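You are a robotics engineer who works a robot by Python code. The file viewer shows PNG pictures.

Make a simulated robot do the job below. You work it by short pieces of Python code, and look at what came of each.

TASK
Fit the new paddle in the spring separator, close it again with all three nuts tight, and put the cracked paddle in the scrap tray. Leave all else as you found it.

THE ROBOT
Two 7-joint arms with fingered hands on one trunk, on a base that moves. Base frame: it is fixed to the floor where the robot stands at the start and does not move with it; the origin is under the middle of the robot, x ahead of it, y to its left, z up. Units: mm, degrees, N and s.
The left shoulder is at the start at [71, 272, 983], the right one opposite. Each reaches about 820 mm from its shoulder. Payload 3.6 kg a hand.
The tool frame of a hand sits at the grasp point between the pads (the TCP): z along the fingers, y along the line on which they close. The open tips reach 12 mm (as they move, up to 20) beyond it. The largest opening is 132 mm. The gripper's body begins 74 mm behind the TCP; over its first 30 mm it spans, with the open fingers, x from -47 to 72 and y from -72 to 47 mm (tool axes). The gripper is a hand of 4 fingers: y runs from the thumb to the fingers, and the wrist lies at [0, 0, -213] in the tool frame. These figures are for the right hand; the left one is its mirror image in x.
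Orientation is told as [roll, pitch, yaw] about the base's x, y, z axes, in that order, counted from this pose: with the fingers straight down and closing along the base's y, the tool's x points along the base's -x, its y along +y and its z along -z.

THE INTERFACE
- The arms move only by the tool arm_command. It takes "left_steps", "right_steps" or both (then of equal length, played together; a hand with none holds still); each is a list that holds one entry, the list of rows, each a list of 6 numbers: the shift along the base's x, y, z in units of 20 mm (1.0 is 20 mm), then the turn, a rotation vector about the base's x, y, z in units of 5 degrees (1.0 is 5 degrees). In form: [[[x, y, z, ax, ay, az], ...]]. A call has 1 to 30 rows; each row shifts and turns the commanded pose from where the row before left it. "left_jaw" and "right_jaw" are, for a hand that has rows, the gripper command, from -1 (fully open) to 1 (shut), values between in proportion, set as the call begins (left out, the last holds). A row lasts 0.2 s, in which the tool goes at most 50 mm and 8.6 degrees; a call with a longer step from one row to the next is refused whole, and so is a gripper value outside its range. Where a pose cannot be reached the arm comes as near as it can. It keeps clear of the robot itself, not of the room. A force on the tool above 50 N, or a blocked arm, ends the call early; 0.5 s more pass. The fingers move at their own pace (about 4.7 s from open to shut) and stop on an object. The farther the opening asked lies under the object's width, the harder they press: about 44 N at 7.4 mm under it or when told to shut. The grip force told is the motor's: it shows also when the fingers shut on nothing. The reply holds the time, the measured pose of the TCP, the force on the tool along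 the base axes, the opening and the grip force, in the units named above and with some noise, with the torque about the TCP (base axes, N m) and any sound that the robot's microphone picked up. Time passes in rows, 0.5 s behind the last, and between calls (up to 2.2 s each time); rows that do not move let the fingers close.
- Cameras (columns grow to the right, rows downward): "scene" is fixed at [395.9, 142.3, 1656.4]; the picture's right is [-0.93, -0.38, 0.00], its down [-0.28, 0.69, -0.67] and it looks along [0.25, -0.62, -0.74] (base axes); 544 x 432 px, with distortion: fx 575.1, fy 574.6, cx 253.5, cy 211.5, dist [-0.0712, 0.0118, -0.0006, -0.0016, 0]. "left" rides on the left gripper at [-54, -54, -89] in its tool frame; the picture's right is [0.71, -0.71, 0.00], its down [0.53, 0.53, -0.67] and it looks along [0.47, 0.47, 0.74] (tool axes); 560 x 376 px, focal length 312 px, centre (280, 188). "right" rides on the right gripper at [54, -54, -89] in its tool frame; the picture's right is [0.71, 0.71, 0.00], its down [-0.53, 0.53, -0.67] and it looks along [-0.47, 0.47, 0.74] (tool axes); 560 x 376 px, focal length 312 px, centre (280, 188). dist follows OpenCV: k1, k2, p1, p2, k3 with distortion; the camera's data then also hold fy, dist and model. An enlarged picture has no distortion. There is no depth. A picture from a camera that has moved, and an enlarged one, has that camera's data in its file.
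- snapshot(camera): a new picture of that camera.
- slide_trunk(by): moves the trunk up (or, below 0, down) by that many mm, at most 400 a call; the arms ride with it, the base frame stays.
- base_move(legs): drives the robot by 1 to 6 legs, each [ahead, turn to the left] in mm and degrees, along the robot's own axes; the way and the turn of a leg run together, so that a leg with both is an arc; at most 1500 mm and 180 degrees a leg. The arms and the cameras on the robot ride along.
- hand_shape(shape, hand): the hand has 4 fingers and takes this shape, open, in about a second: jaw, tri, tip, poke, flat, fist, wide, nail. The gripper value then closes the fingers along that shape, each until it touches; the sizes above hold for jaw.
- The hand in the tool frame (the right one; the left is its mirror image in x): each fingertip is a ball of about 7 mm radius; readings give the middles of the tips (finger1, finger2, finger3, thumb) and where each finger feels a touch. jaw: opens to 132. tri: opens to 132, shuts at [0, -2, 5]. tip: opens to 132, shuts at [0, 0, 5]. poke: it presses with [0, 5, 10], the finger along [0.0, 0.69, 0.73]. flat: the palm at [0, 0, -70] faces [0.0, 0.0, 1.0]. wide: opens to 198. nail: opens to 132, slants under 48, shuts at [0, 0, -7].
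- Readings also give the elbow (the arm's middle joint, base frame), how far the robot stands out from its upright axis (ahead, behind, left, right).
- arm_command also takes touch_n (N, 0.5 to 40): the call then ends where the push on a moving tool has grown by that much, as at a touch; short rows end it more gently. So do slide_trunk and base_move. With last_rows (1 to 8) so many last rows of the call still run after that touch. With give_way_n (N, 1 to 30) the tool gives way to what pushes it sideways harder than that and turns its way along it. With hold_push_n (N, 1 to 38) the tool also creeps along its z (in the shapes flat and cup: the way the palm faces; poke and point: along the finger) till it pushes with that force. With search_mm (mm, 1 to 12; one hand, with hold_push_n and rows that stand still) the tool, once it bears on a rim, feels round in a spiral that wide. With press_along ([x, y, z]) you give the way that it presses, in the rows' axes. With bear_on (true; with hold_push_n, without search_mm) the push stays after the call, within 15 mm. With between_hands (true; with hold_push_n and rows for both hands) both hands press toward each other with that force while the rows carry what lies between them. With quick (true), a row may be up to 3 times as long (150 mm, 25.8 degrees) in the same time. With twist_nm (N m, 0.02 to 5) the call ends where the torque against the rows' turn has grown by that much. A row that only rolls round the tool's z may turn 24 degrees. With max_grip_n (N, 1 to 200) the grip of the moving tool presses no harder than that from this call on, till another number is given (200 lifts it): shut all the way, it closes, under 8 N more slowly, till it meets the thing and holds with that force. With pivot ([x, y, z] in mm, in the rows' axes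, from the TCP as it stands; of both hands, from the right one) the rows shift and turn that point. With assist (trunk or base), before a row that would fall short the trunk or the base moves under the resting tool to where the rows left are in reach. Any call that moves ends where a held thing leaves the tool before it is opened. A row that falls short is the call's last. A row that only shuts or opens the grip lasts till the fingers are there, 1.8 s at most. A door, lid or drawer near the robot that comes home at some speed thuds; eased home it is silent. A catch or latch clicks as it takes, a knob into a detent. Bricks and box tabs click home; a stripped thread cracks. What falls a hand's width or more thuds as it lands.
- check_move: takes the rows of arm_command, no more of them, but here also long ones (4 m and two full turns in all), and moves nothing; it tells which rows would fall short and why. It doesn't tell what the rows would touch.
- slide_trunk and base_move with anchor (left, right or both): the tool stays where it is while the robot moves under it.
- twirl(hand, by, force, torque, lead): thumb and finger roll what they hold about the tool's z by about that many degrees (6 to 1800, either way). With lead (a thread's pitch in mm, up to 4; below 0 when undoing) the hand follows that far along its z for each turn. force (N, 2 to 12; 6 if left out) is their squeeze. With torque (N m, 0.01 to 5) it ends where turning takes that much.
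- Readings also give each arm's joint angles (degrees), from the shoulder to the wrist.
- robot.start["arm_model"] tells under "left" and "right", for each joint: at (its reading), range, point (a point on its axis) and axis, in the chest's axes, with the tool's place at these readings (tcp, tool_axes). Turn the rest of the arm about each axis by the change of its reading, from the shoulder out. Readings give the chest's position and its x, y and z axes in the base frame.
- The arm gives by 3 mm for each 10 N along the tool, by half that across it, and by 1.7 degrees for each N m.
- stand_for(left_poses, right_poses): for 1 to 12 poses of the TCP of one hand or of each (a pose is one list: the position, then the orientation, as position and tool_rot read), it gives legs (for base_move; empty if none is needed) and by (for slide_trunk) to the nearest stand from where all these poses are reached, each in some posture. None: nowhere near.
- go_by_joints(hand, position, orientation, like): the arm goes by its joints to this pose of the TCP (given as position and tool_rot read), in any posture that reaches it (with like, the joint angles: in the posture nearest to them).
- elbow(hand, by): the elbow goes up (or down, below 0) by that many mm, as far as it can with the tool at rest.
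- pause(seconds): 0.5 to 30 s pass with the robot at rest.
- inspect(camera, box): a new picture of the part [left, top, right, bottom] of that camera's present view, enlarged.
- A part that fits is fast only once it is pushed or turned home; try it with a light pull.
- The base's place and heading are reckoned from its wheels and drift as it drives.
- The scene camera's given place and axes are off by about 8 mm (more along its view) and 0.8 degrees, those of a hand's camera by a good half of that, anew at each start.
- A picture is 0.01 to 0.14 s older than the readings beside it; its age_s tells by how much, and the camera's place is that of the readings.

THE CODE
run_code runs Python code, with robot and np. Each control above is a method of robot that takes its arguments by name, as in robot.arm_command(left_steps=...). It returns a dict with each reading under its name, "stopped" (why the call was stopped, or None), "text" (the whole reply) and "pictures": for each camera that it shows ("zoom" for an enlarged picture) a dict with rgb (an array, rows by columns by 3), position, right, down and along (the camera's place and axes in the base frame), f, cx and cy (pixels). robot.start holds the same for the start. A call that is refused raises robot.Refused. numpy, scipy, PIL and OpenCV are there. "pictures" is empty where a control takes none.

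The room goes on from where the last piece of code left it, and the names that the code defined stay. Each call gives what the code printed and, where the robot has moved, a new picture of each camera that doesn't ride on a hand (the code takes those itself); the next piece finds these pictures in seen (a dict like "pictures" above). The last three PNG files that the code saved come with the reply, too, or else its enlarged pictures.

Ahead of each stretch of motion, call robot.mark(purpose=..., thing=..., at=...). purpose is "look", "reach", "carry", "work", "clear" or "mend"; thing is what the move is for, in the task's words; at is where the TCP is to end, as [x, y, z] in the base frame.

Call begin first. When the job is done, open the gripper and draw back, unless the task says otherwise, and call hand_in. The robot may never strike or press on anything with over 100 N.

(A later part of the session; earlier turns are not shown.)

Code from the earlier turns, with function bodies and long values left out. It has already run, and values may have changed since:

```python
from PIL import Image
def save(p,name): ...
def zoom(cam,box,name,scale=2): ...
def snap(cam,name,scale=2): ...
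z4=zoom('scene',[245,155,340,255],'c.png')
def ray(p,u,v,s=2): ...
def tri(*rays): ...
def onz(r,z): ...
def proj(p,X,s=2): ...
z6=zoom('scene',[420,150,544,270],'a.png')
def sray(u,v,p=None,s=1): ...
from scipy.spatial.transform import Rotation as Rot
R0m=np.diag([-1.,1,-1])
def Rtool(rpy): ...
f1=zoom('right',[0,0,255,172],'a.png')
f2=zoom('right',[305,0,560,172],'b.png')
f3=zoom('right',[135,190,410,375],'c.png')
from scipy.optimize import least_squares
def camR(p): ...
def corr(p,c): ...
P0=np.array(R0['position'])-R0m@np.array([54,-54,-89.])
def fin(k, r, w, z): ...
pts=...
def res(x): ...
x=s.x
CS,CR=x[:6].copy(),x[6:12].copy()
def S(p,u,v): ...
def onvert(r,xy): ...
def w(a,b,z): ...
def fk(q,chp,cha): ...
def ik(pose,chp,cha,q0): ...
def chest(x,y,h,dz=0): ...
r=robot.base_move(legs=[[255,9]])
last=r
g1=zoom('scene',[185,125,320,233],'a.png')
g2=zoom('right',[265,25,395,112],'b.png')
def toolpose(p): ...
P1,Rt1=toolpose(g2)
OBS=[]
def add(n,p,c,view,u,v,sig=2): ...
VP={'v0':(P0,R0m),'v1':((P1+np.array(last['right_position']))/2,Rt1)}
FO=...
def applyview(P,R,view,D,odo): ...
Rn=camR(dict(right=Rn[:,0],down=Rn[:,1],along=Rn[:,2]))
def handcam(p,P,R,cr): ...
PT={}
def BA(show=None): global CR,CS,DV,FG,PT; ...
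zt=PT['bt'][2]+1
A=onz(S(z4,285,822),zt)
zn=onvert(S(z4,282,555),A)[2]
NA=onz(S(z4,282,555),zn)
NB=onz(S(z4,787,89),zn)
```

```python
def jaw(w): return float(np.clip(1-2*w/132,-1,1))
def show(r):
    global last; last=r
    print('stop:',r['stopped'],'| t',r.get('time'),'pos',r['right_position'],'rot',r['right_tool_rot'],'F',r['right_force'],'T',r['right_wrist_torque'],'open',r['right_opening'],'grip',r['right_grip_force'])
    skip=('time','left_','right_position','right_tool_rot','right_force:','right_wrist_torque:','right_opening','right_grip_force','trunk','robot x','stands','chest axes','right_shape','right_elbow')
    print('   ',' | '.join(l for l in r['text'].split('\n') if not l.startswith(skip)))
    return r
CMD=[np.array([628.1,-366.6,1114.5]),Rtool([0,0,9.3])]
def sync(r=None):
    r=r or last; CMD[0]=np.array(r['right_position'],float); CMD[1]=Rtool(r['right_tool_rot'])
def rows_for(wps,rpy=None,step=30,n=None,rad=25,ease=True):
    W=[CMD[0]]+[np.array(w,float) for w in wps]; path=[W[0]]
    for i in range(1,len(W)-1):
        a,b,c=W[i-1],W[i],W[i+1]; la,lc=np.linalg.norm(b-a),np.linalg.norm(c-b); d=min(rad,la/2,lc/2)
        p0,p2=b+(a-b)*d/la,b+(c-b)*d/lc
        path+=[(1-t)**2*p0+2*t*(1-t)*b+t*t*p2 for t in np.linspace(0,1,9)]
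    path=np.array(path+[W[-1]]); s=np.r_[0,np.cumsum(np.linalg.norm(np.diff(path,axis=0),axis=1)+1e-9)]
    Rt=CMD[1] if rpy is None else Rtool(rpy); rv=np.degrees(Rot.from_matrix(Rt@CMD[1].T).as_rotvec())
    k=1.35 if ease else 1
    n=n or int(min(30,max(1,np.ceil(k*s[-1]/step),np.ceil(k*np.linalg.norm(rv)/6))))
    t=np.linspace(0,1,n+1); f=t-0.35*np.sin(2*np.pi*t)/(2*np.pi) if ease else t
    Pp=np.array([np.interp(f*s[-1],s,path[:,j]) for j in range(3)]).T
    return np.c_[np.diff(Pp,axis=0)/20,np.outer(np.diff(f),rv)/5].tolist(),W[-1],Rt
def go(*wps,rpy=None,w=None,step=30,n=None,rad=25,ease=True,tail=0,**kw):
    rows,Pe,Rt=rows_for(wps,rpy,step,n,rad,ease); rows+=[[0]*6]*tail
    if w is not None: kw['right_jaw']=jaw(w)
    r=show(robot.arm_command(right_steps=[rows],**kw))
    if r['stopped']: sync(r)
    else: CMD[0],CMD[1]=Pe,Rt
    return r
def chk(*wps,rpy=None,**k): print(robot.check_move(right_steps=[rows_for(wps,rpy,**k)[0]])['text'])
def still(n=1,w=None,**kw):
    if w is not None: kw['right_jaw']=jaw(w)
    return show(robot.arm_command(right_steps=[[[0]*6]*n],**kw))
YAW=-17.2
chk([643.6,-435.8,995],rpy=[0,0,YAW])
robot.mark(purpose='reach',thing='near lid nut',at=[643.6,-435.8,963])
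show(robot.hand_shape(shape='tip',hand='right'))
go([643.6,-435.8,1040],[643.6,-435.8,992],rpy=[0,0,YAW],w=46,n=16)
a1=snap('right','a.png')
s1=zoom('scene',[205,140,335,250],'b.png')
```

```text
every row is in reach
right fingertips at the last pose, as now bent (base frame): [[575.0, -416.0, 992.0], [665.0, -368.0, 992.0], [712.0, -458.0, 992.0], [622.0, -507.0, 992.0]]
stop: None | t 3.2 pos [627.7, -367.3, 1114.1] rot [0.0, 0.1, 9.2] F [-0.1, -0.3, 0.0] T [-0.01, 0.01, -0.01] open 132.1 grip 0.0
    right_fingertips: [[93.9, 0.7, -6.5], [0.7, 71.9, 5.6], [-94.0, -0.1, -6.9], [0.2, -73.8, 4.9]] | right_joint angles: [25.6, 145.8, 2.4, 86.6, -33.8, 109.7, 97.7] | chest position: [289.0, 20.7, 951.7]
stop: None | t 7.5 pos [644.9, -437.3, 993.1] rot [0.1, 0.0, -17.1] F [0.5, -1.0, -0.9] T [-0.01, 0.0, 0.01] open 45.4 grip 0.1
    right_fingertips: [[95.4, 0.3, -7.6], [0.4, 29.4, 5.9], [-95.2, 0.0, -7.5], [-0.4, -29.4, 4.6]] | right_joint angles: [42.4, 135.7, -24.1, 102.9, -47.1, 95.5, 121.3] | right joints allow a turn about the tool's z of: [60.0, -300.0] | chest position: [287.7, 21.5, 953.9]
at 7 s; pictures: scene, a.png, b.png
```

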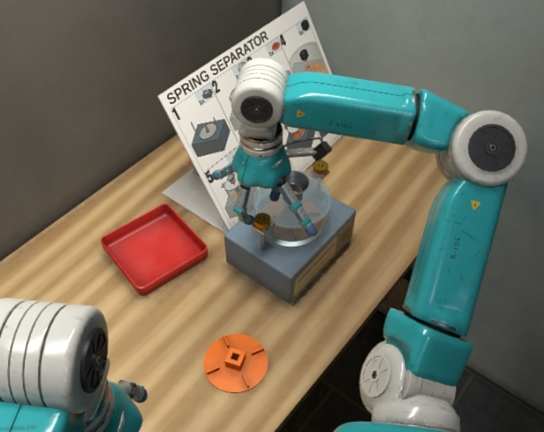

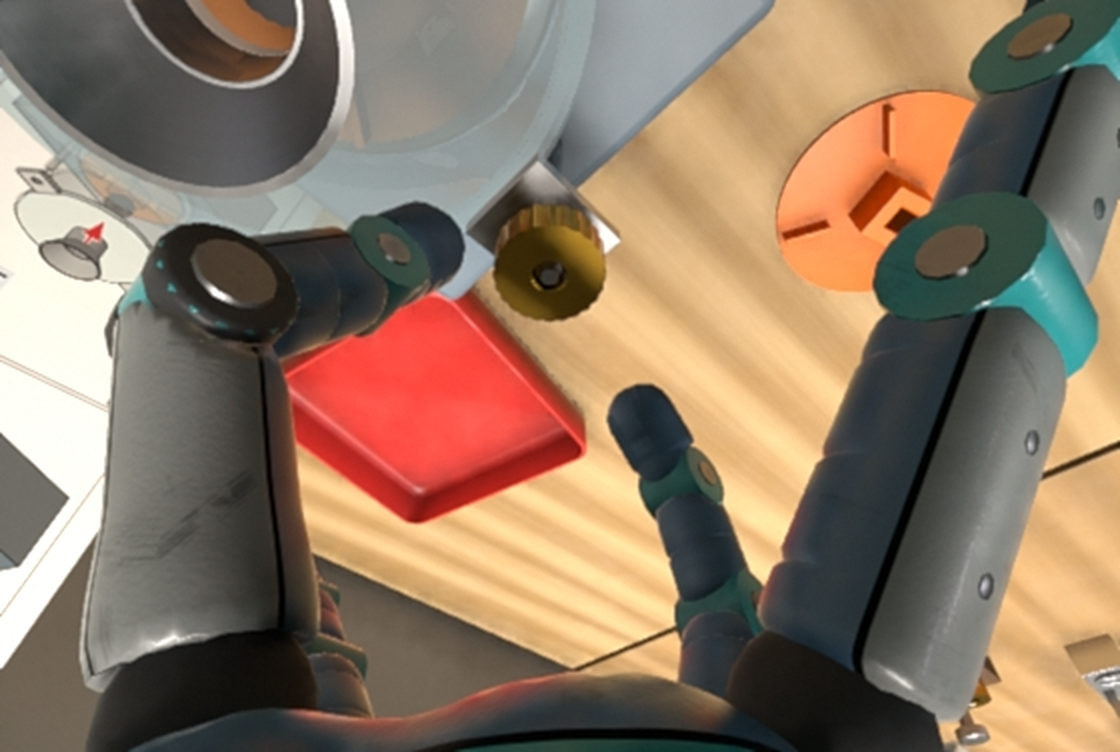

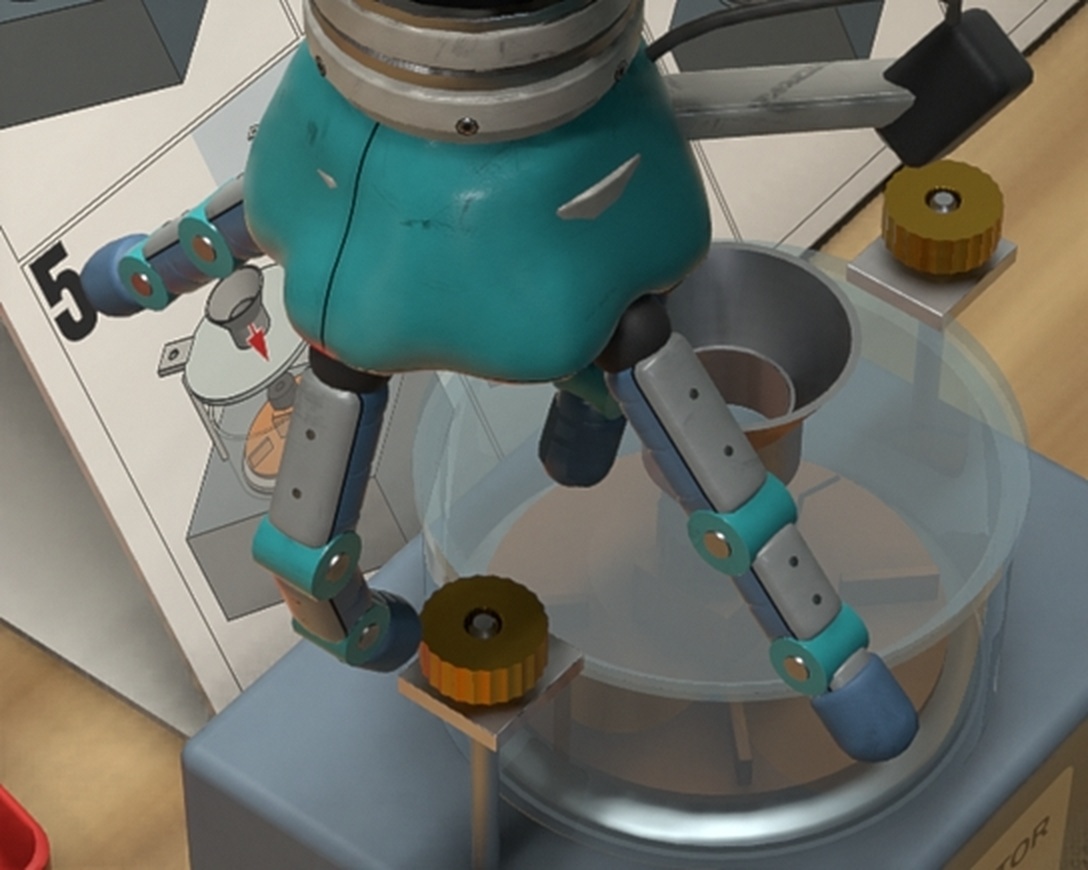

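```python
a2=zoom('right',[205,70,345,165],'a.png')
def addview(name,p,r=None):
    P,R=toolpose(p); r=r or last
    VP[name]=((P+np.array(r['right_position']))/2,R); print(name,P,r['right_position'],Rot.from_matrix(R@R0m).as_euler('xyz',degrees=True))
addview('v2',a2); print(toolpose(a1)[0])
print(proj(corr(a2,CR),NA))
im=Image.fromarray(z4['rgb']).crop((80,235,210,365)).resize((910,910),Image.LANCZOS); im.save('b.png')
```

```text
v2 [ 644.02 -437.21  993.45] [644.9, -437.3, 993.1] [ -0.05   0.1  -17.11]
[ 644.02 -437.21  993.45]
[573.36 540.15]
at 7 s; pictures: a.png, b.png
```

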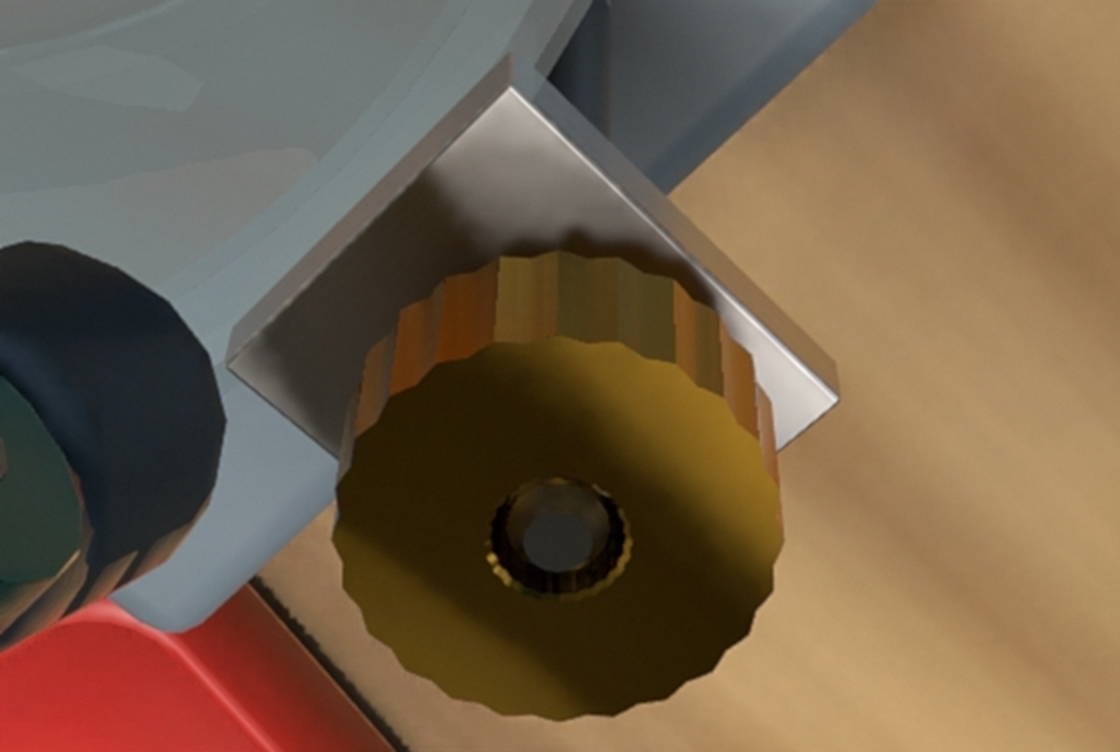

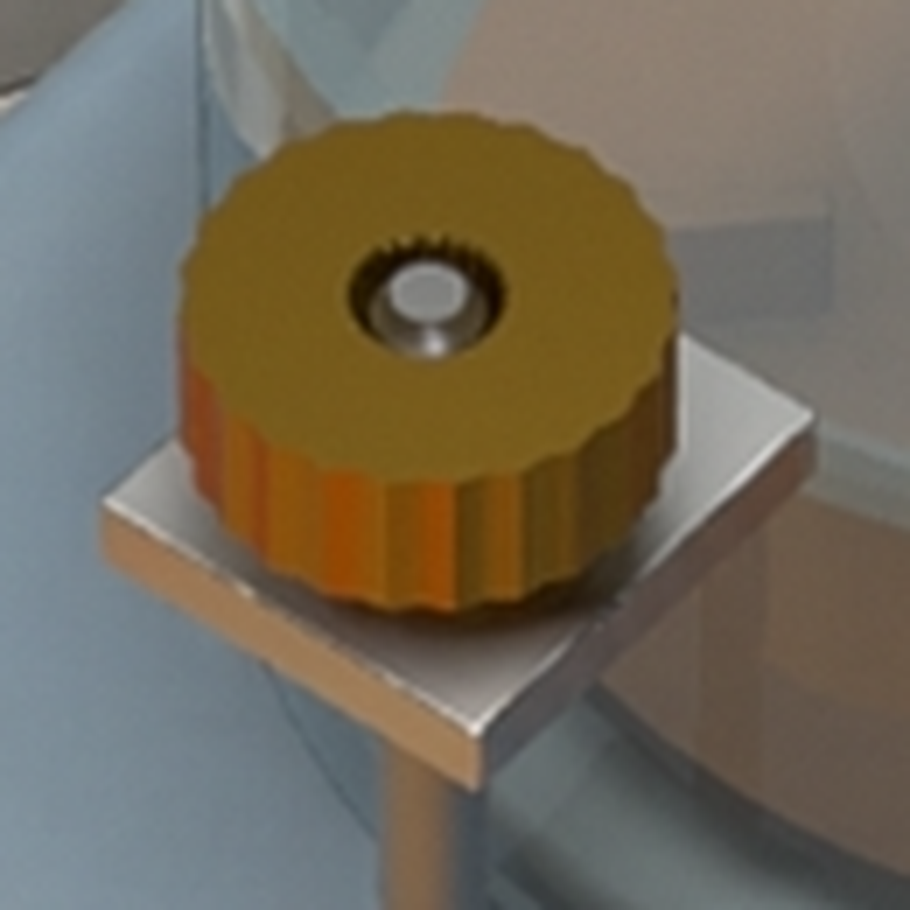

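```python
def cz(x,y): return (80+(x+.5)/7)*2-.5,(235+(y+.5)/7)*2-.5
add('studA',z4,'s',None,*cz(428,291),1); add('studA',a2,'r','v2',558,542)
add('tabA1',z4,'s',None,*cz(479,730),1); add('tabA1',a2,'r','v2',838,402)
add('tabA2',z4,'s',None,*cz(814,415),1); add('tabA2',a2,'r','v2',511,88)
add('h0',a1,'r','v2',863,226); add('h1',a1,'r','v2',904,184)
BA()
A=PT['studA']; ca=corr(a2,CR)
print('nut top',onvert(S(z4,*cz(428,298)),A),'knurl h',onvert(S(z4,*cz(428,298+128)),A),'tab th',onvert(S(z4,*cz(479,790)),PT['tabA1']))
B=onz(S(z4,787,88),A[2]); print(B,np.linalg.norm(A-B),np.degrees(np.arctan2(*(A-B)[1::-1])))
print('dia',np.linalg.norm(onz(ray(ca,333,537),A[2])-onz(ray(ca,785,540),A[2])),'stud dia',np.linalg.norm(onz(ray(ca,506,525),A[2]-2)-onz(ray(ca,610,525),A[2]-2)))
```

```text
cost 21.2 CS [ -5.47 -10.15  22.8    0.31  -1.23   0.15] CR [ 3.89  1.08 -4.41  0.26 -0.31 -0.45] [0.34 0.47 0.67 0.16 0.15 0.14] fg [ 68.69   6.85 -12.95  58.79   7.54 -39.79] odo [ 2.56 -3.63  0.63]
bt [ 579.93 -401.36  883.04] [0.78 0.97 1.54]
h0 [ 635.18 -278.58  820.44] [0.82 1.21 1.77]
h1 [ 609.7  -279.77  820.75] [0.79 1.2  1.75]
h2 [ 608.23 -254.47  820.58] [0.81 1.27 1.79]
h3 [ 633.96 -252.91  820.44] [0.84 1.28 1.8 ]
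hb [ 608.38 -254.72  801.66] [0.87 1.32 1.92]
lab [ 574.43 -410.35  822.2 ] [0.92 1.12 1.91]
lab2 [ 573.94 -410.28  868.96] [0.82 1.01 1.62]
studA [ 644.27 -436.36  963.75] [0.67 0.52 1.12]
tabA1 [ 635.5  -421.44  948.62] [0.61 0.57 1.13]
tabA2 [ 627.25 -448.52  948.39] [0.64 0.54 1.31]
big h0 r v2 [-0.33  2.85]
nut top [ 644.29 -436.36  963.23] knurl h [ 644.35 -436.33  953.06] tab th [ 635.41 -421.48  943.61]
[ 598.12 -588.81  963.75] 159.27367036150784 73.15611902014992
dia 26.366877952975994 stud dia 6.140003857143684
at 7 s; pictures: none, as the robot has not moved
```

```python
def here(p=None):
    p=p or robot.snapshot(camera='right')['pictures']['right']
    P,R=toolpose(p); CMD[0]=(P+np.array(last['right_position']))/2; return CMD[0]
CMD[0]=VP['v2'][0].copy()
YN=16
go([644.3,-436.4,963.2],rpy=[0,0,YN],w=36,n=9,tail=1)
a3=zoom('right',[170,90,380,231],'a.png'); addview('v3',a3)
s2=zoom('scene',[215,170,315,250],'b.png')
print(proj(corr(a3,CR),A))
```

```text
stop: None | t 9.8 pos [642.8, -436.2, 964.2] rot [0.1, 0.2, 15.8] F [-0.6, -0.1, -0.8] T [0.02, -0.01, -0.01] open 36.2 grip 0.0
    right_fingertips: [[96.3, 0.4, -9.0], [0.1, 24.2, 4.8], [-91.7, 0.6, -5.8], [0.2, -24.7, 4.9]] | right_joint angles: [50.6, 131.5, -31.2, 108.0, -51.8, 94.5, 92.4] | right joints allow a turn about the tool's z of: [90.0, -270.0] | chest position: [287.7, 21.5, 953.9]
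v3 [ 642.15 -435.02  964.07] [642.8, -436.2, 964.2] [ 0.13  0.26 15.85]
[509.31 473.95]
at 10 s; pictures: scene, a.png, b.png
```

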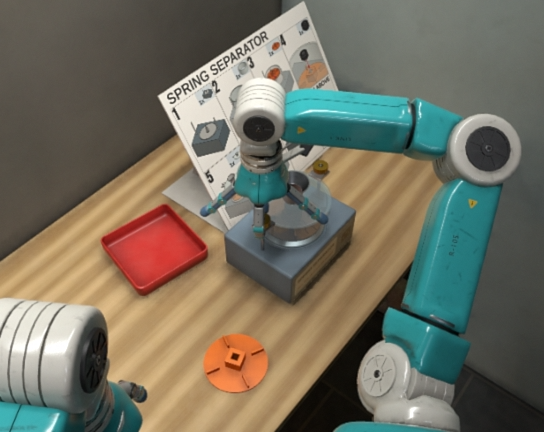

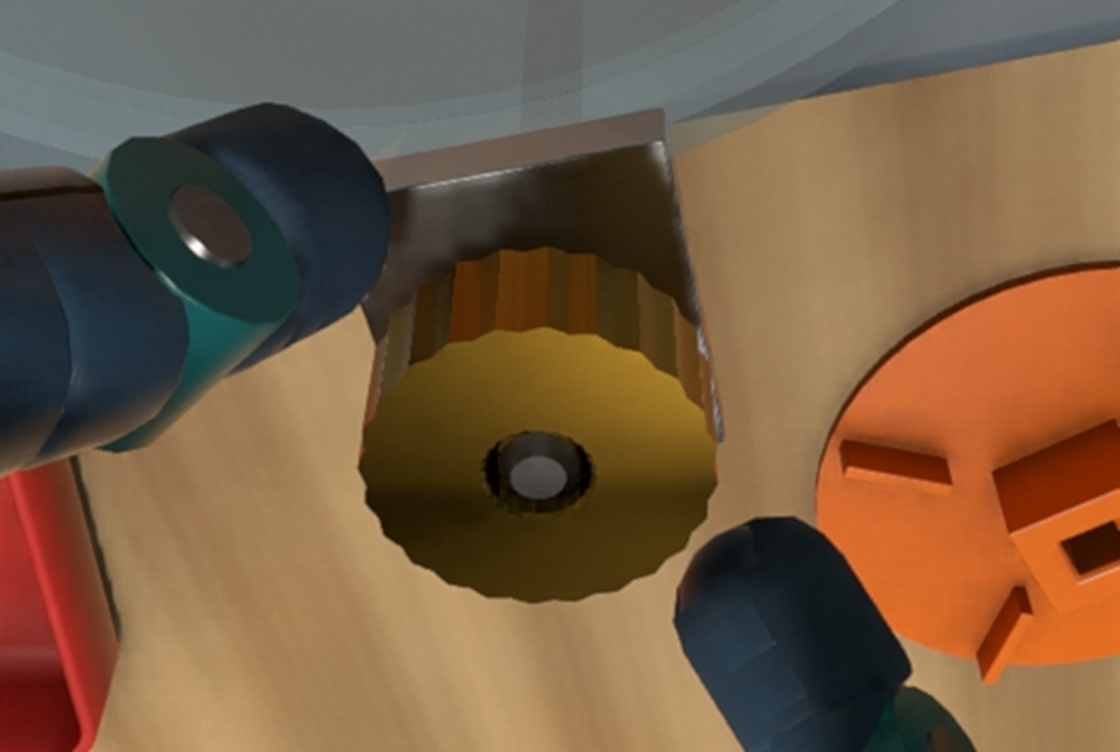

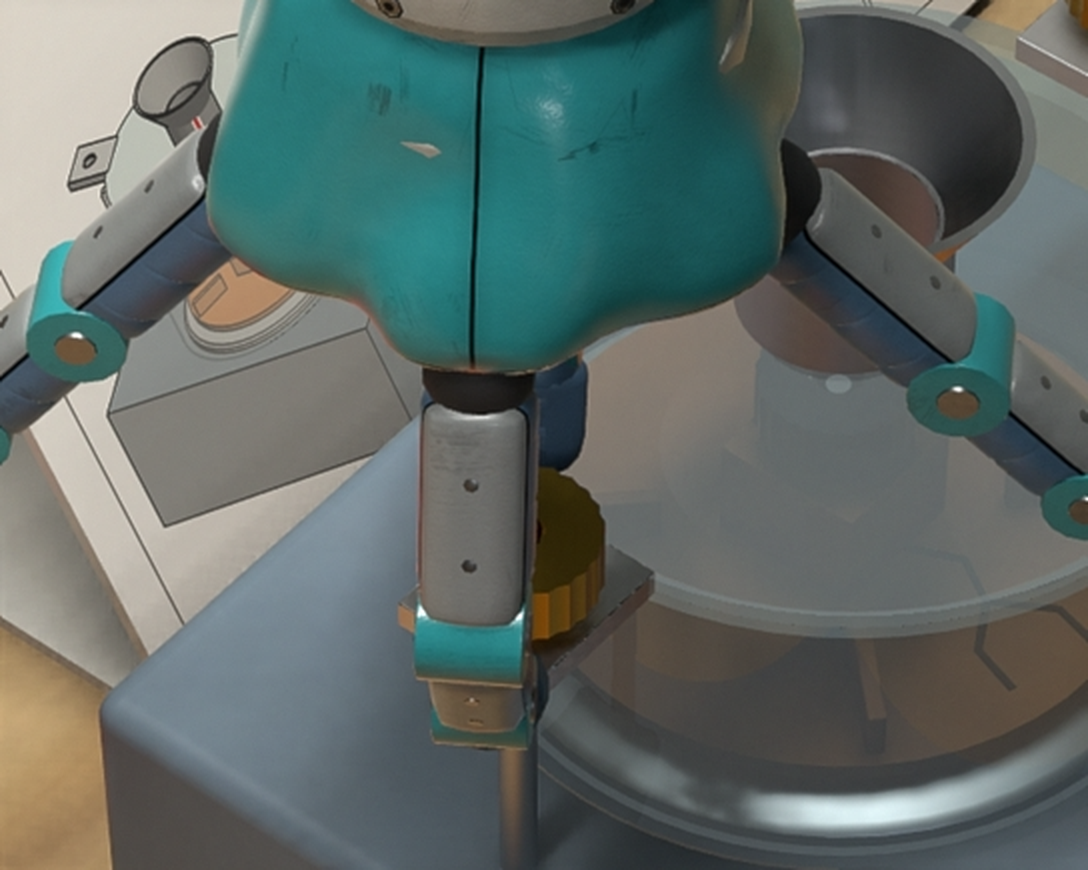

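```python
add('studA',a3,'r','v3',538,477); add('tabA2',a3,'r','v3',661,143); add('h0',a3,'r','v3',1011,534)
BA(show=['studA','tabA2','h0'])
def tcam(p): return handcam(p,np.zeros(3),np.eye(3),CR)
t=tcam(a3)
for z in (-2,0,2): print(onz(ray(t,538,477),z),np.linalg.norm(onz(ray(t,360,468),z+.5)-onz(ray(t,718,478),z+.5)))
print(proj(t,[0,-24.5,5]),proj(t,[0,24.5,5]))
```

```text
cost 23.5 CS [ -7.51 -10.29  23.48   0.29  -1.07   0.18] CR [ 3.67  1.07 -4.35  0.24 -0.21 -0.41] [0.32 0.47 0.63 0.15 0.14 0.13] fg [ 68.63   6.8  -12.89  58.71   7.49 -39.68] odo [ 3.27 -2.79  0.54]
h0 [ 634.47 -278.47  821.43] [0.67 1.13 1.37]
studA [ 643.44 -436.17  964.21] [0.49 0.47 0.9 ]
tabA2 [ 626.49 -448.27  948.92] [0.45 0.46 1.04]
big h0 r v2 [-0.34  3.  ]
[ 1.05 -1.48 -2.  ] 25.719673136182802
[-0.2  -0.35  0.  ] 26.28218049992727
[-1.46  0.78  2.  ] 26.844687863671734
[288.95 236.07] [758.4  601.19]
at 10 s; pictures: none, as the robot has not moved
```

```python
robot.mark(purpose='work',thing='near lid nut',at=[643.4,-436.2,975])
r=show(robot.twirl(hand='right',by=-720,force=10,lead=-1))
a4=zoom('right',[170,90,380,231],'a.png'); print(toolpose(a4)[0])
```

```text
stop: it turns too hard, or the strokes slip, at about 2.39 N m | t 68.2 pos [634.8, -434.9, 975.8] rot [-4.5, 3.9, 94.9] F [-0.2, -0.8, -0.7] T [0.03, -0.02, 0.0] open 132.0 grip 0.0
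    right_mean force: [-1.95, 0.5, 1.08] | right_fingertips: [[97.1, 0.0, -10.6], [-0.3, 72.7, 5.6], [-94.1, 0.5, -8.2], [0.0, -73.1, 4.5]] | right_joint angles: [57.9, 134.3, -33.9, 112.7, -54.5, 93.2, 15.2] | chest position: [287.6, 21.8, 950.3] | fingers rolled: -95.0 | strokes: 4 | stopped: it turns too hard, or the strokes slip, at about 2.39 N m
[ 634.68 -434.97  976.24]
at 68 s; pictures: scene, a.png
```

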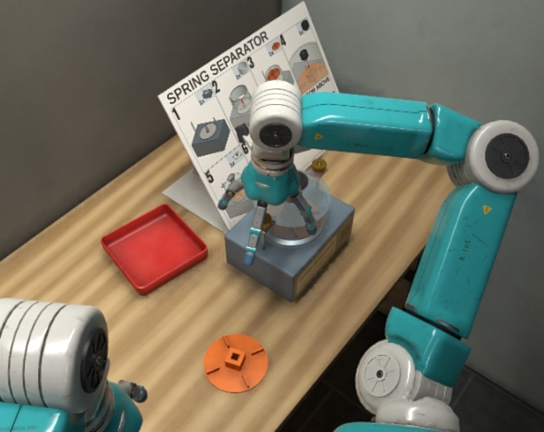

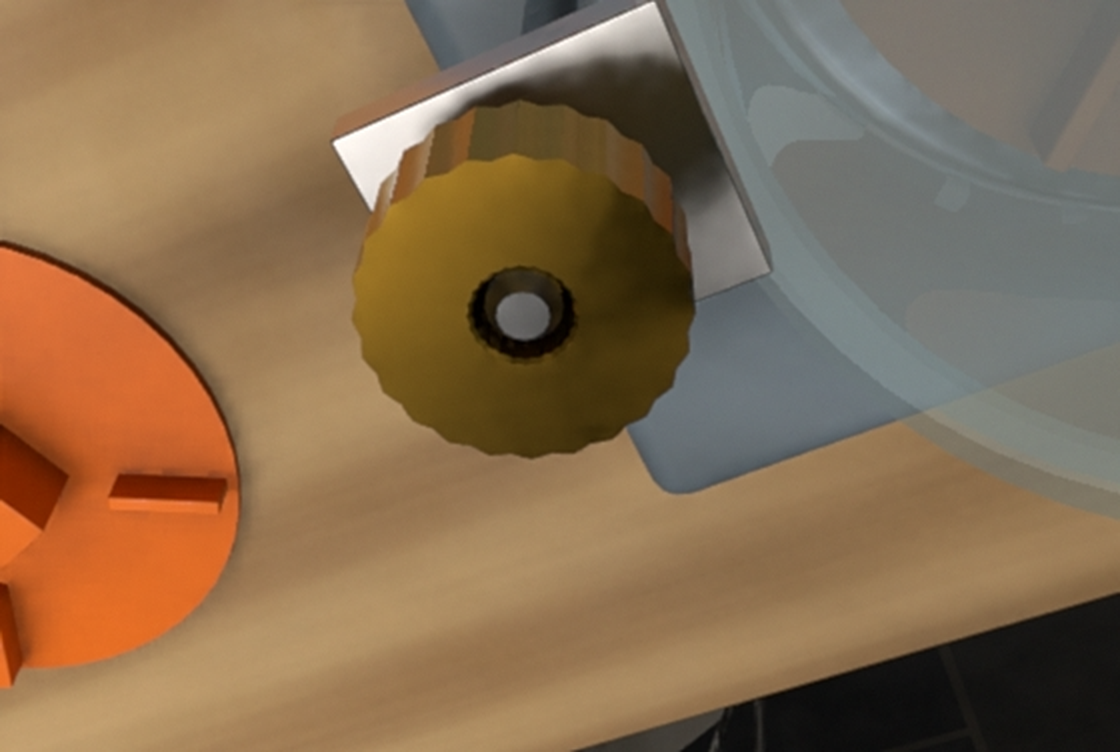

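```python
print(last['text'])
s3=zoom('scene',[205,140,365,310],'a.png')
a5=snap('right','b.png')
z5b=zoom('scene',[280,215,370,310],'c.png')
```

```text
time: 68.2
left_position: [609.1, 17.1, 1109.5]
left_tool_rot: [0.0, 0.2, 9.4]
left_force: [-0.5, 0.7, 0.0]
left_mean force: [-0.34, 0.06, -0.06]
left_wrist_torque: [-0.02, -0.01, -0.01]
left_opening: 131.9
left_grip_force: 0.1
left_shape: jaw
left_fingertips: [[-72.7, 0.0, 4.5], [0.2, 73.0, 4.4], [73.8, -0.7, 5.2], [0.1, -72.0, 4.6]]
left_joint angles: [140.4, 20.6, -61.8, 59.4, -56.9, 115.4, -6.8]
left_elbow: [515.8, 251.9, 1184.3]
right_position: [634.8, -434.9, 975.8]
right_tool_rot: [-4.5, 3.9, 94.9]
right_force: [-0.2, -0.8, -0.7]
right_mean force: [-1.95, 0.5, 1.08]
right_wrist_torque: [0.03, -0.02, 0.0]
right_opening: 132.0
right_grip_force: 0.0
right_shape: tip
right_fingertips: [[97.1, 0.0, -10.6], [-0.3, 72.7, 5.6], [-94.1, 0.5, -8.2], [0.0, -73.1, 4.5]]
right_joint angles: [57.9, 134.3, -33.9, 112.7, -54.5, 93.2, 15.2]
right_elbow: [344.5, -504.5, 1137.3]
trunk travel left (down, up): [-229.0, 447.0]
robot x, y, heading: [254.2, 16.0, 9.1]
stands out: [430.0, 261.0, 343.0, 613.0]
chest position: [287.6, 21.8, 950.3]
chest axes: [[0.9743, 0.1603, -0.1583], [-0.1624, 0.9867, 0.0001], [0.1562, 0.0256, 0.9874]]
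fingers rolled: -95.0
strokes: 4
stopped: it turns too hard, or the strokes slip, at about 2.39 N m
at 68 s; pictures: a.png, b.png, c.png
```

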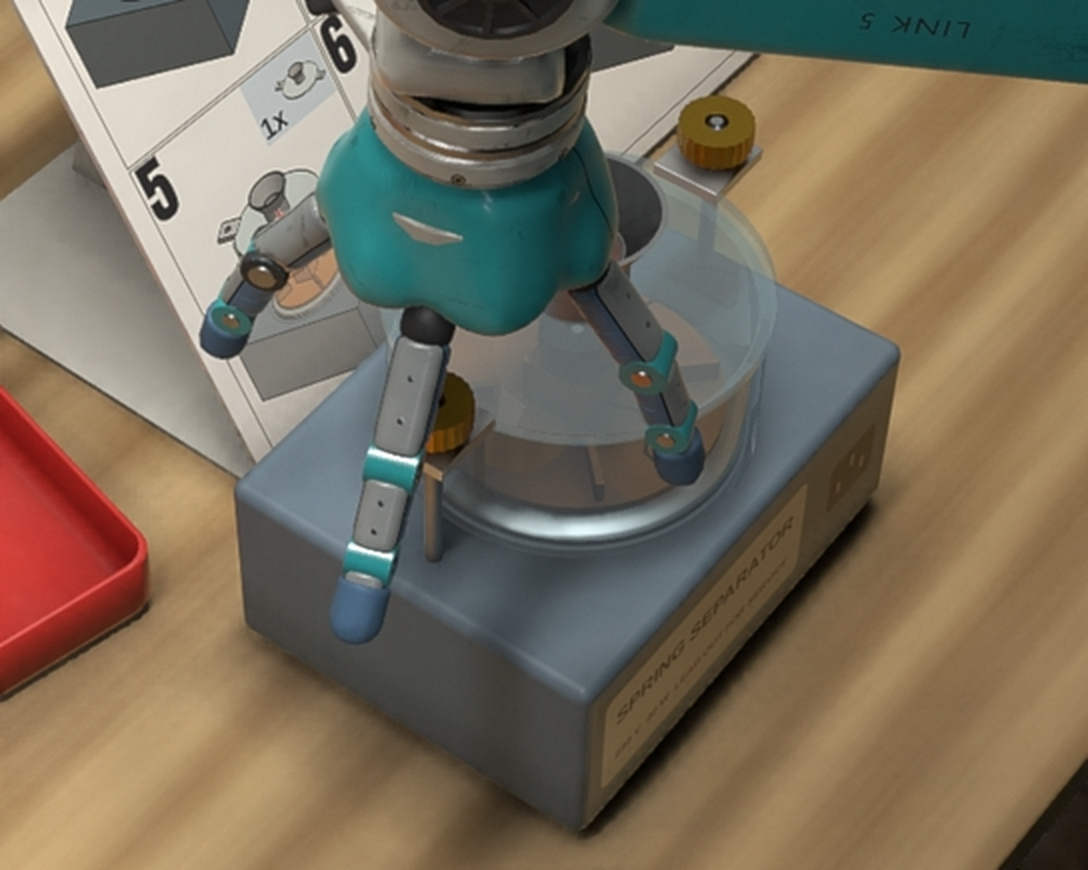

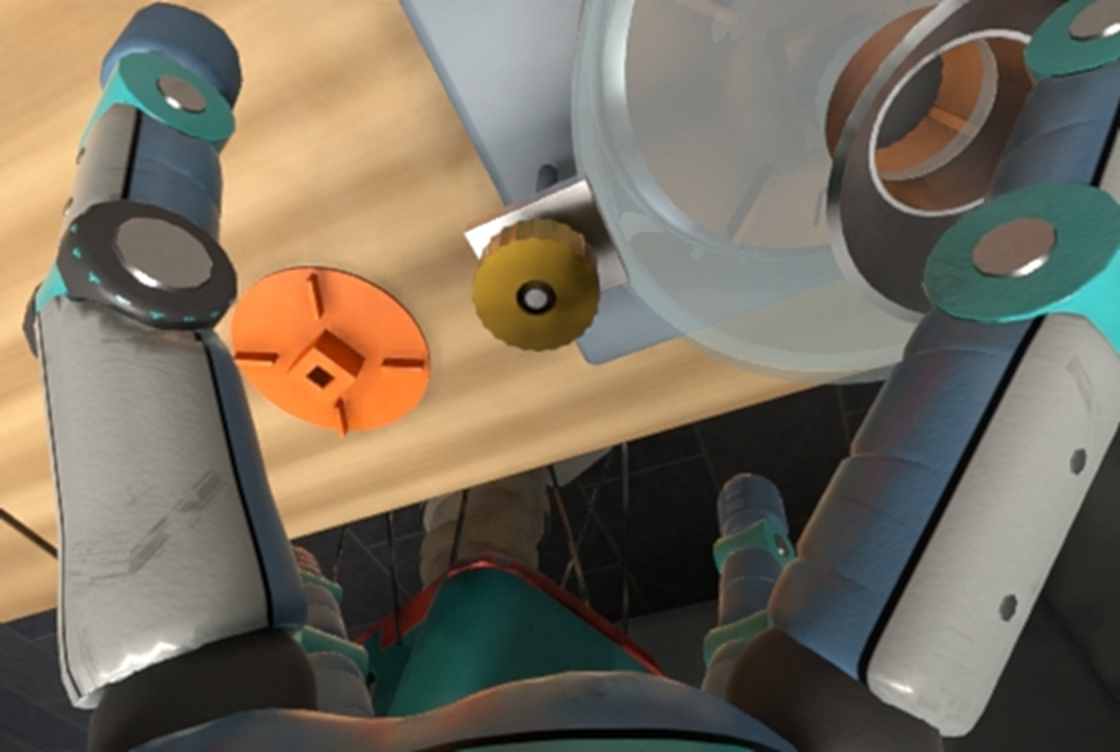

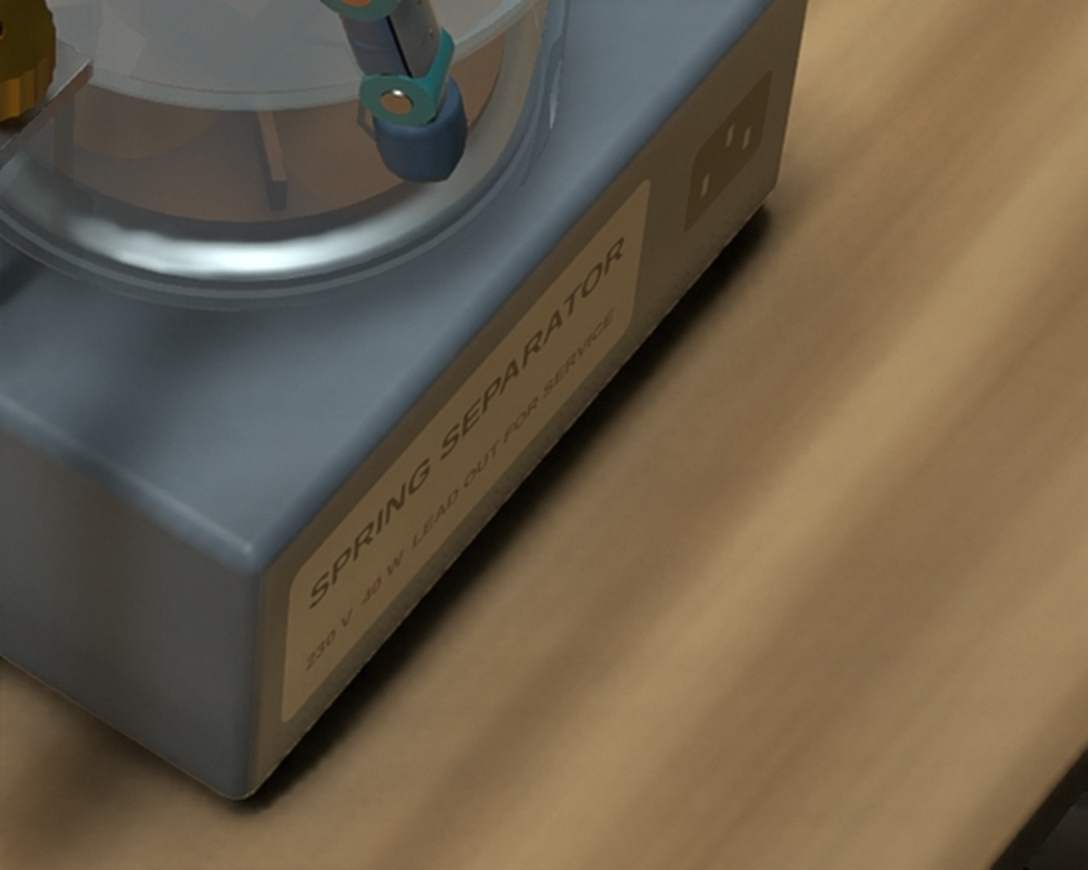

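```python
def onplane(r,n,d0):
    o,d=r; n=np.array(n,float); return o+d*(d0-o@n)/(d@n)
t1=tcam(a1); t3=tcam(a3); t5=tcam(a5)
print('w45 mid',onplane(ray(t1,235,267),[1,0,0],8.5),'dist',onplane(ray(t1,393,247),[1,0,0],6.8),'f2 dist',onplane(ray(t1,706,472),[1,0,0],6.8))
print('w36 dist',onplane(ray(t3,211,222),[1,0,0],6.8))
print('w132 mid',onplane(ray(t5,162,252),[1,0,0],8.5),'dist',onplane(ray(t5,182,92),[1,0,0],6.8))
print('splay mid',onplane(ray(t1,948,251),[0,1,0],-7.5),'dist',onplane(ray(t1,1039,35),[0,1,0],-6.8))
sB=zoom('scene',[280,140,370,212],'a.png')
Pn,Rn_=toolpose(a4); print(Pn,Pn+Rn_@[97,0,-10.6])
A2=onz(ray(corr(a4,CR),523,316),964.2); B2=onz(S(s3,716,121),964.2); print(A2,B2,np.linalg.norm(A2-B2),np.degrees(np.arctan2(*(A2-B2)[1::-1])))
print('stud base now',onz(S(s3,433,556),884.5),'before',onz(S(z4,285,822),884.5), 'B before',onz(S(z4,787,88),964.2))
Cc=(PT['studA']+onz(S(z4,787,88),964.2))/2
for n,uv in dict(funneltop=(549,240),necktop=(547,304),neckbot=(544,372),lid=(545,375),spindletop=(540,437)).items(): print(n,onvert(S(z4,*uv),Cc))
```

```text
w45 mid [  8.5  -52.51 -36.25] dist [  6.8  -37.41 -11.39] f2 dist [ 6.8  41.61 -7.46]
w36 dist [  6.8  -32.74 -10.59]
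w132 mid [  8.5 -58.3 -40.2] dist [  6.8  -68.6  -12.32]
splay mid [ 62.25  -7.5  -42.67] dist [ 81.1   -6.8  -21.18]
[ 634.68 -434.97  976.24] [ 642.17 -530.79  993.06]
[ 641.14 -437.83  964.2 ] [ 600.8  -591.04  964.2 ] 158.42819481329352 75.25165296160023
stud base now [ 642.99 -438.73  884.5 ] before [ 643.58 -436.94  884.5 ] B before [ 597.11 -588.45  964.2 ]
funneltop [ 620.27 -512.31  983.16]
necktop [ 620.06 -512.38  966.01]
neckbot [ 619.99 -512.41  947.25]
lid [ 619.78 -512.47  946.43]
spindletop [ 620.13 -512.36  928.79]
at 68 s; pictures: a.png
```

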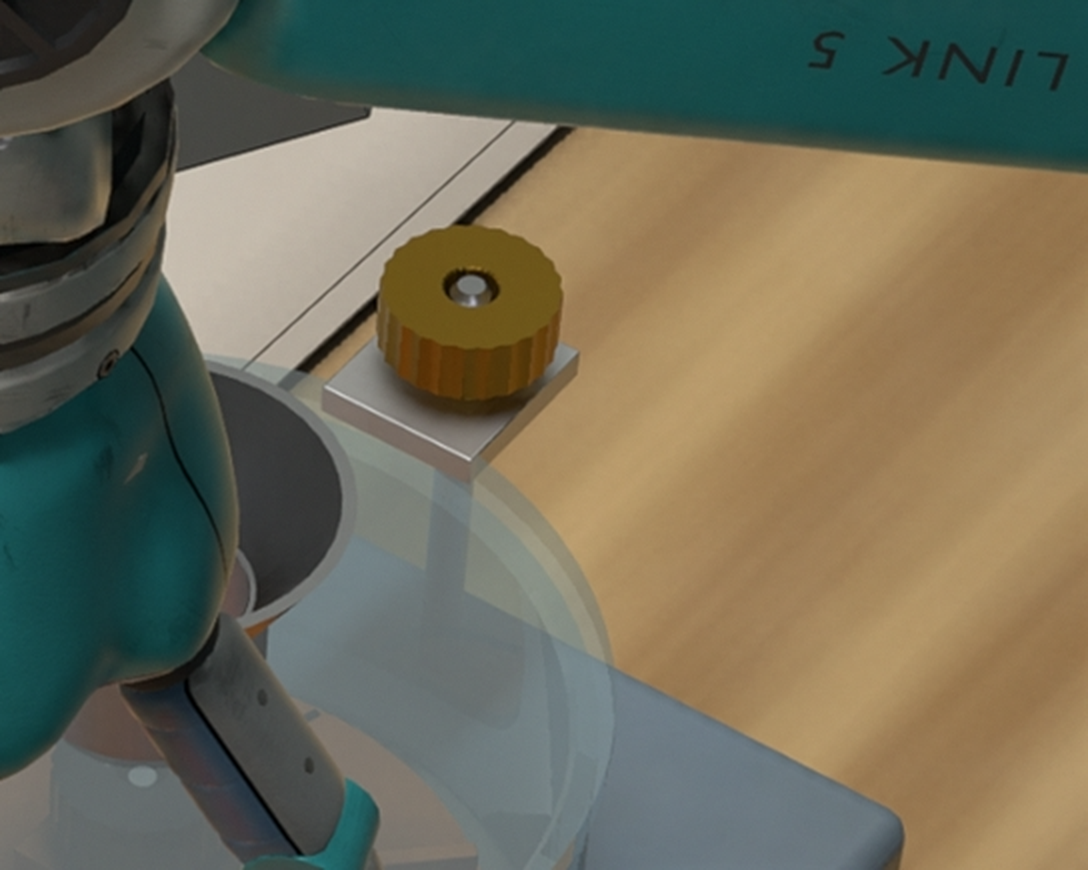

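```python
sync(); CMD[0]=(CMD[0]+Pn)/2
robot.mark(purpose='mend',thing='near lid nut',at=[642,-438,1004])
go([636,-435.5,990],[642,-438,1004],rpy=[0,0,95],n=4)
show(robot.hand_shape(shape='jaw',hand='right'))
robot.mark(purpose='reach',thing='near lid nut',at=[642,-438,965])
def roll(deg,w=None,rate=24,pre=[],post=[],**kw):
    n=int(np.ceil(abs(deg)/rate-1e-6)); rows=list(pre)+[[0,0,0,0,0,deg/n/5]]*n+list(post)
    if w is not None: kw['right_jaw']=jaw(w)
    r=show(robot.arm_command(right_steps=[rows],**kw))
    if r['stopped']: sync(r)
    else:
        a=np.array(rows,float); CMD[0]=CMD[0]+a[:,:3].sum(0)*20; CMD[1]=Rot.from_euler('z',a[:,5].sum()*5,degrees=True).as_matrix()@CMD[1]
    return r
roll(-145,w=36,rate=10.5,post=[[0,0,-.3,0,0,0],[0,0,-.4,0,0,0],[0,0,-.3,0,0,0]])
b1=zoom('right',[170,60,380,201],'a.png'); addview('v5',b1)
b1f=snap('right','b.png')
print(proj(corr(b1,CR),A2))
```

```text
stop: None | t 69.4 pos [640.8, -437.8, 1004.2] rot [0.0, -0.4, 95.1] F [0.0, 0.4, 0.3] T [-0.01, 0.0, 0.0] open 132.0 grip 0.1
    right_fingertips: [[96.5, -0.1, -8.3], [-0.3, 72.7, 5.6], [-93.7, -0.2, -7.3], [0.0, -73.1, 4.5]] | right_joint angles: [51.0, 129.0, -23.9, 101.8, -51.6, 103.7, 14.0] | right joints allow a turn about the tool's z of: [170.0, -190.0] | chest position: [287.5, 21.9, 950.8]
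stop: None | t 70.3 pos [640.9, -438.0, 1003.9] rot [0.0, -0.3, 95.0] F [0.2, -0.8, 0.6] T [0.02, 0.04, -0.05] open 131.9 grip 0.0
    right_fingertips: [[72.6, -0.8, 4.7], [-0.3, 72.7, 5.6], [-71.7, 0.3, 6.0], [0.0, -73.1, 4.5]] | right_joint angles: [51.1, 129.1, -24.0, 101.9, -51.6, 103.7, 14.0] | chest position: [287.6, 21.8, 950.8]
stop: None | t 74.1 pos [642.1, -438.4, 982.7] rot [0.3, -0.2, -49.8] F [-0.4, -0.2, 0.2] T [-0.03, 0.0, 0.01] open 36.5 grip 0.0
    right_fingertips: [[25.0, -1.1, 5.2], [0.5, 24.2, 5.3], [-23.9, 0.1, 4.4], [-0.1, -24.6, 4.9]] | right_joint angles: [42.4, 137.8, -26.6, 104.7, -46.1, 92.4, 152.6] | right joints allow a turn about the tool's z of: [20.0, -340.0] | chest position: [287.7, 21.8, 950.2]
v5 [ 642.55 -436.73  984.4 ] [642.1, -438.4, 982.7] [  0.2   -0.22 -49.86]
[534.96 465.23]
at 74 s; pictures: scene, a.png, b.png
```

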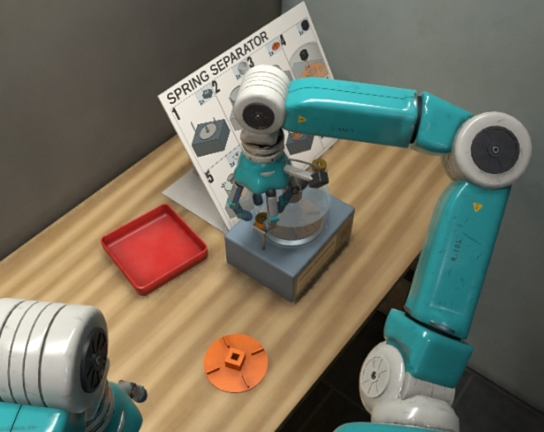

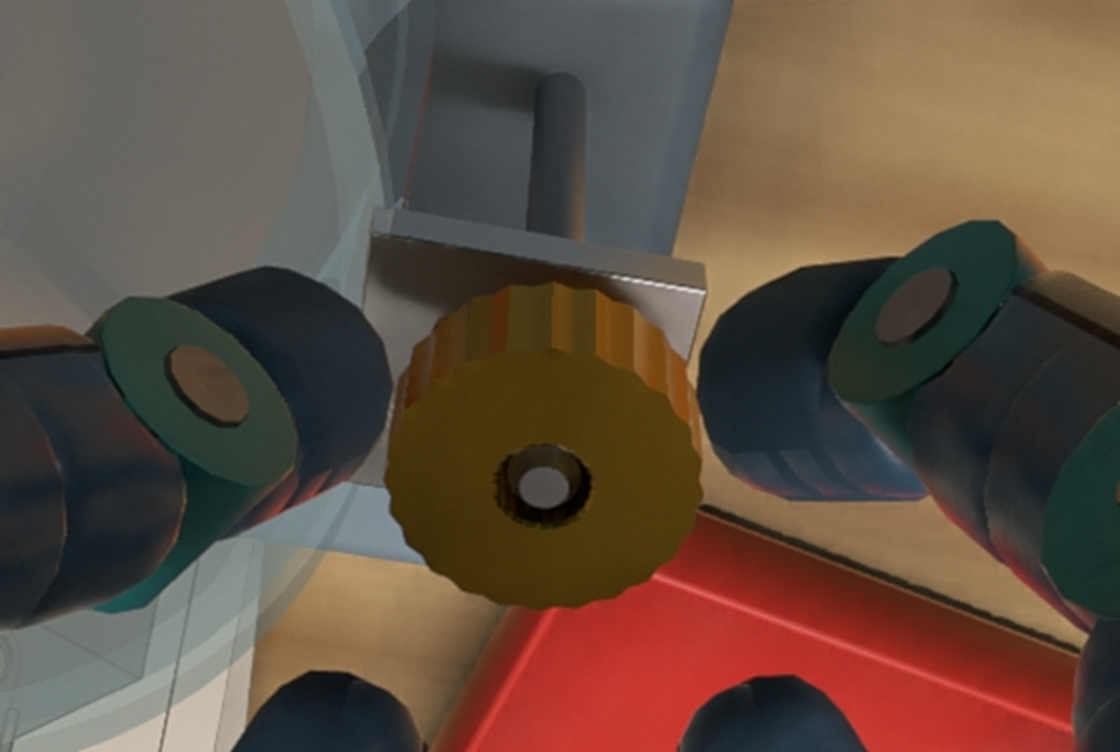

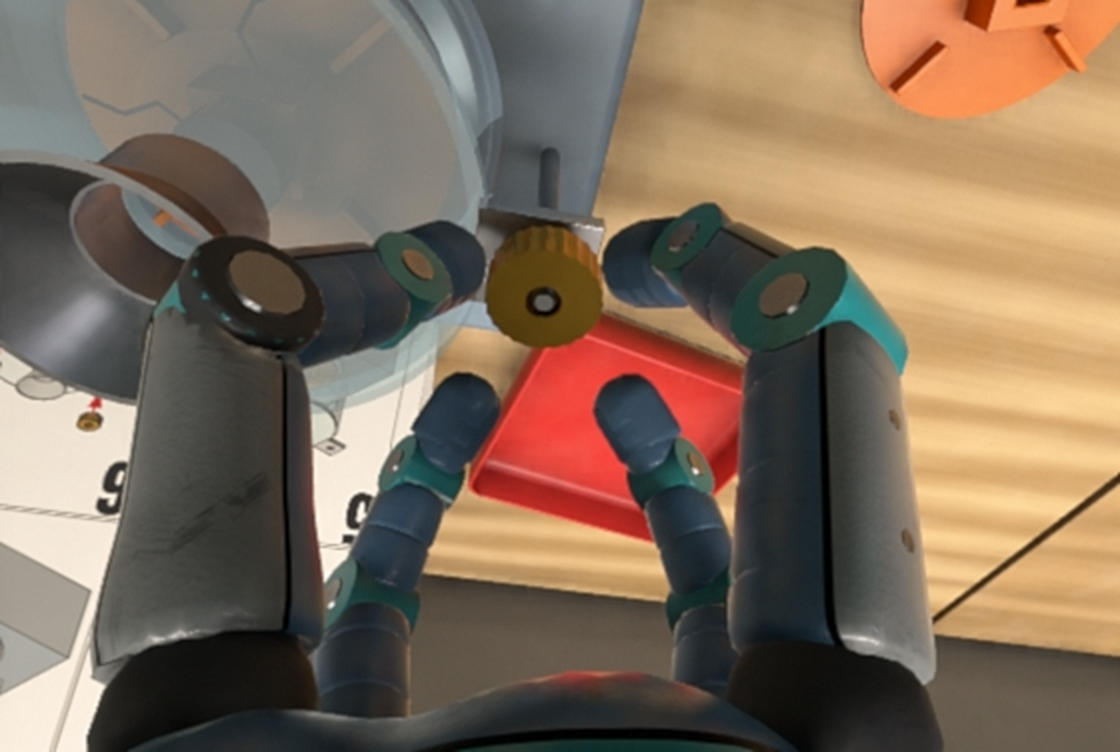

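```python
def rel(p,u,v,dz):
    # base-frame offset from the TCP of the point seen at u,v, taken dz below the TCP
    P,R=toolpose(p); return R@onz(ray(tcam(p),u,v),dz)
for dz in (17.5,19.3,21): print(dz,rel(b1,543,487,dz),np.linalg.norm(rel(b1,385,480,dz+.3)-rel(b1,703,482,dz+.3)))
print('base',rel(b1,560,100,983.5-884.5))
print(tri(ray(corr(b1,CR),543,487),ray(corr(a4,CR),523,316)))
```

```text
17.5 [ -1.1   -0.4  -17.51] 25.632157085230148
19.3 [  0.16  -0.57 -19.3 ] 26.0487650180682
21 [  1.34  -0.74 -20.99] 26.442228065748566
base [  1.01  -0.84 -99.  ]
(array([ 641.93, -437.81,  965.71]), [0.6, 0.6])
at 74 s; pictures: none, as the robot has not moved
```

```python
CMD[0]=VP['v5'][0].copy()
go(CMD[0]+[0.3,-0.6,-19],n=4)
still(2,w=0,max_grip_n=20)
b2=zoom('right',[170,90,380,231],'a.png'); print(toolpose(b2)[0])
print(robot.check_move(right_steps=[[[0,0,0,0,0,4.8]]*12])['text'])
```

```text
stop: None | t 75.1 pos [643.4, -437.8, 965.3] rot [0.3, -0.2, -49.8] F [0.0, 0.9, -0.1] T [0.0, 0.02, 0.01] open 36.5 grip 0.1
    right_fingertips: [[25.0, -1.1, 5.2], [0.5, 24.2, 5.3], [-23.9, 0.1, 4.4], [-0.1, -24.6, 4.9]] | right_joint angles: [43.2, 137.8, -29.7, 107.4, -46.9, 89.1, 152.7] | right joints allow a turn about the tool's z of: [20.0, -340.0] | chest position: [287.8, 21.8, 950.2]
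stop: None | t 76.5 pos [643.5, -437.6, 965.0] rot [0.3, -0.2, -49.8] F [0.3, 0.4, 0.3] T [0.01, 0.08, -0.02] open 22.7 grip 14.0
    right_mean force: [-0.15, 0.36, 0.35] | right_fingertips: [[17.4, 0.1, 5.4], [0.0, 16.6, 5.3], [-17.2, -0.1, 5.4], [0.5, -17.9, 4.7]] | right_touch: [[13.2, -0.4, 5.1], [0.0, 13.2, 4.4], [-13.2, 0.3, 4.3], [-0.5, -12.7, 5.0]] | right_joint angles: [43.2, 137.8, -29.8, 107.4, -46.9, 89.0, 152.8] | right joints allow a turn about the tool's z of: [20.0, -340.0] | chest position: [287.8, 21.8, 950.2]
[ 643.1  -437.91  965.45]
every row is in reach
right fingertips at the last pose, as now bent (base frame): [[652.0, -424.0, 960.0], [657.0, -448.0, 960.0], [634.0, -453.0, 960.0], [628.0, -430.0, 960.0]]
at 77 s; pictures: scene, a.png
```

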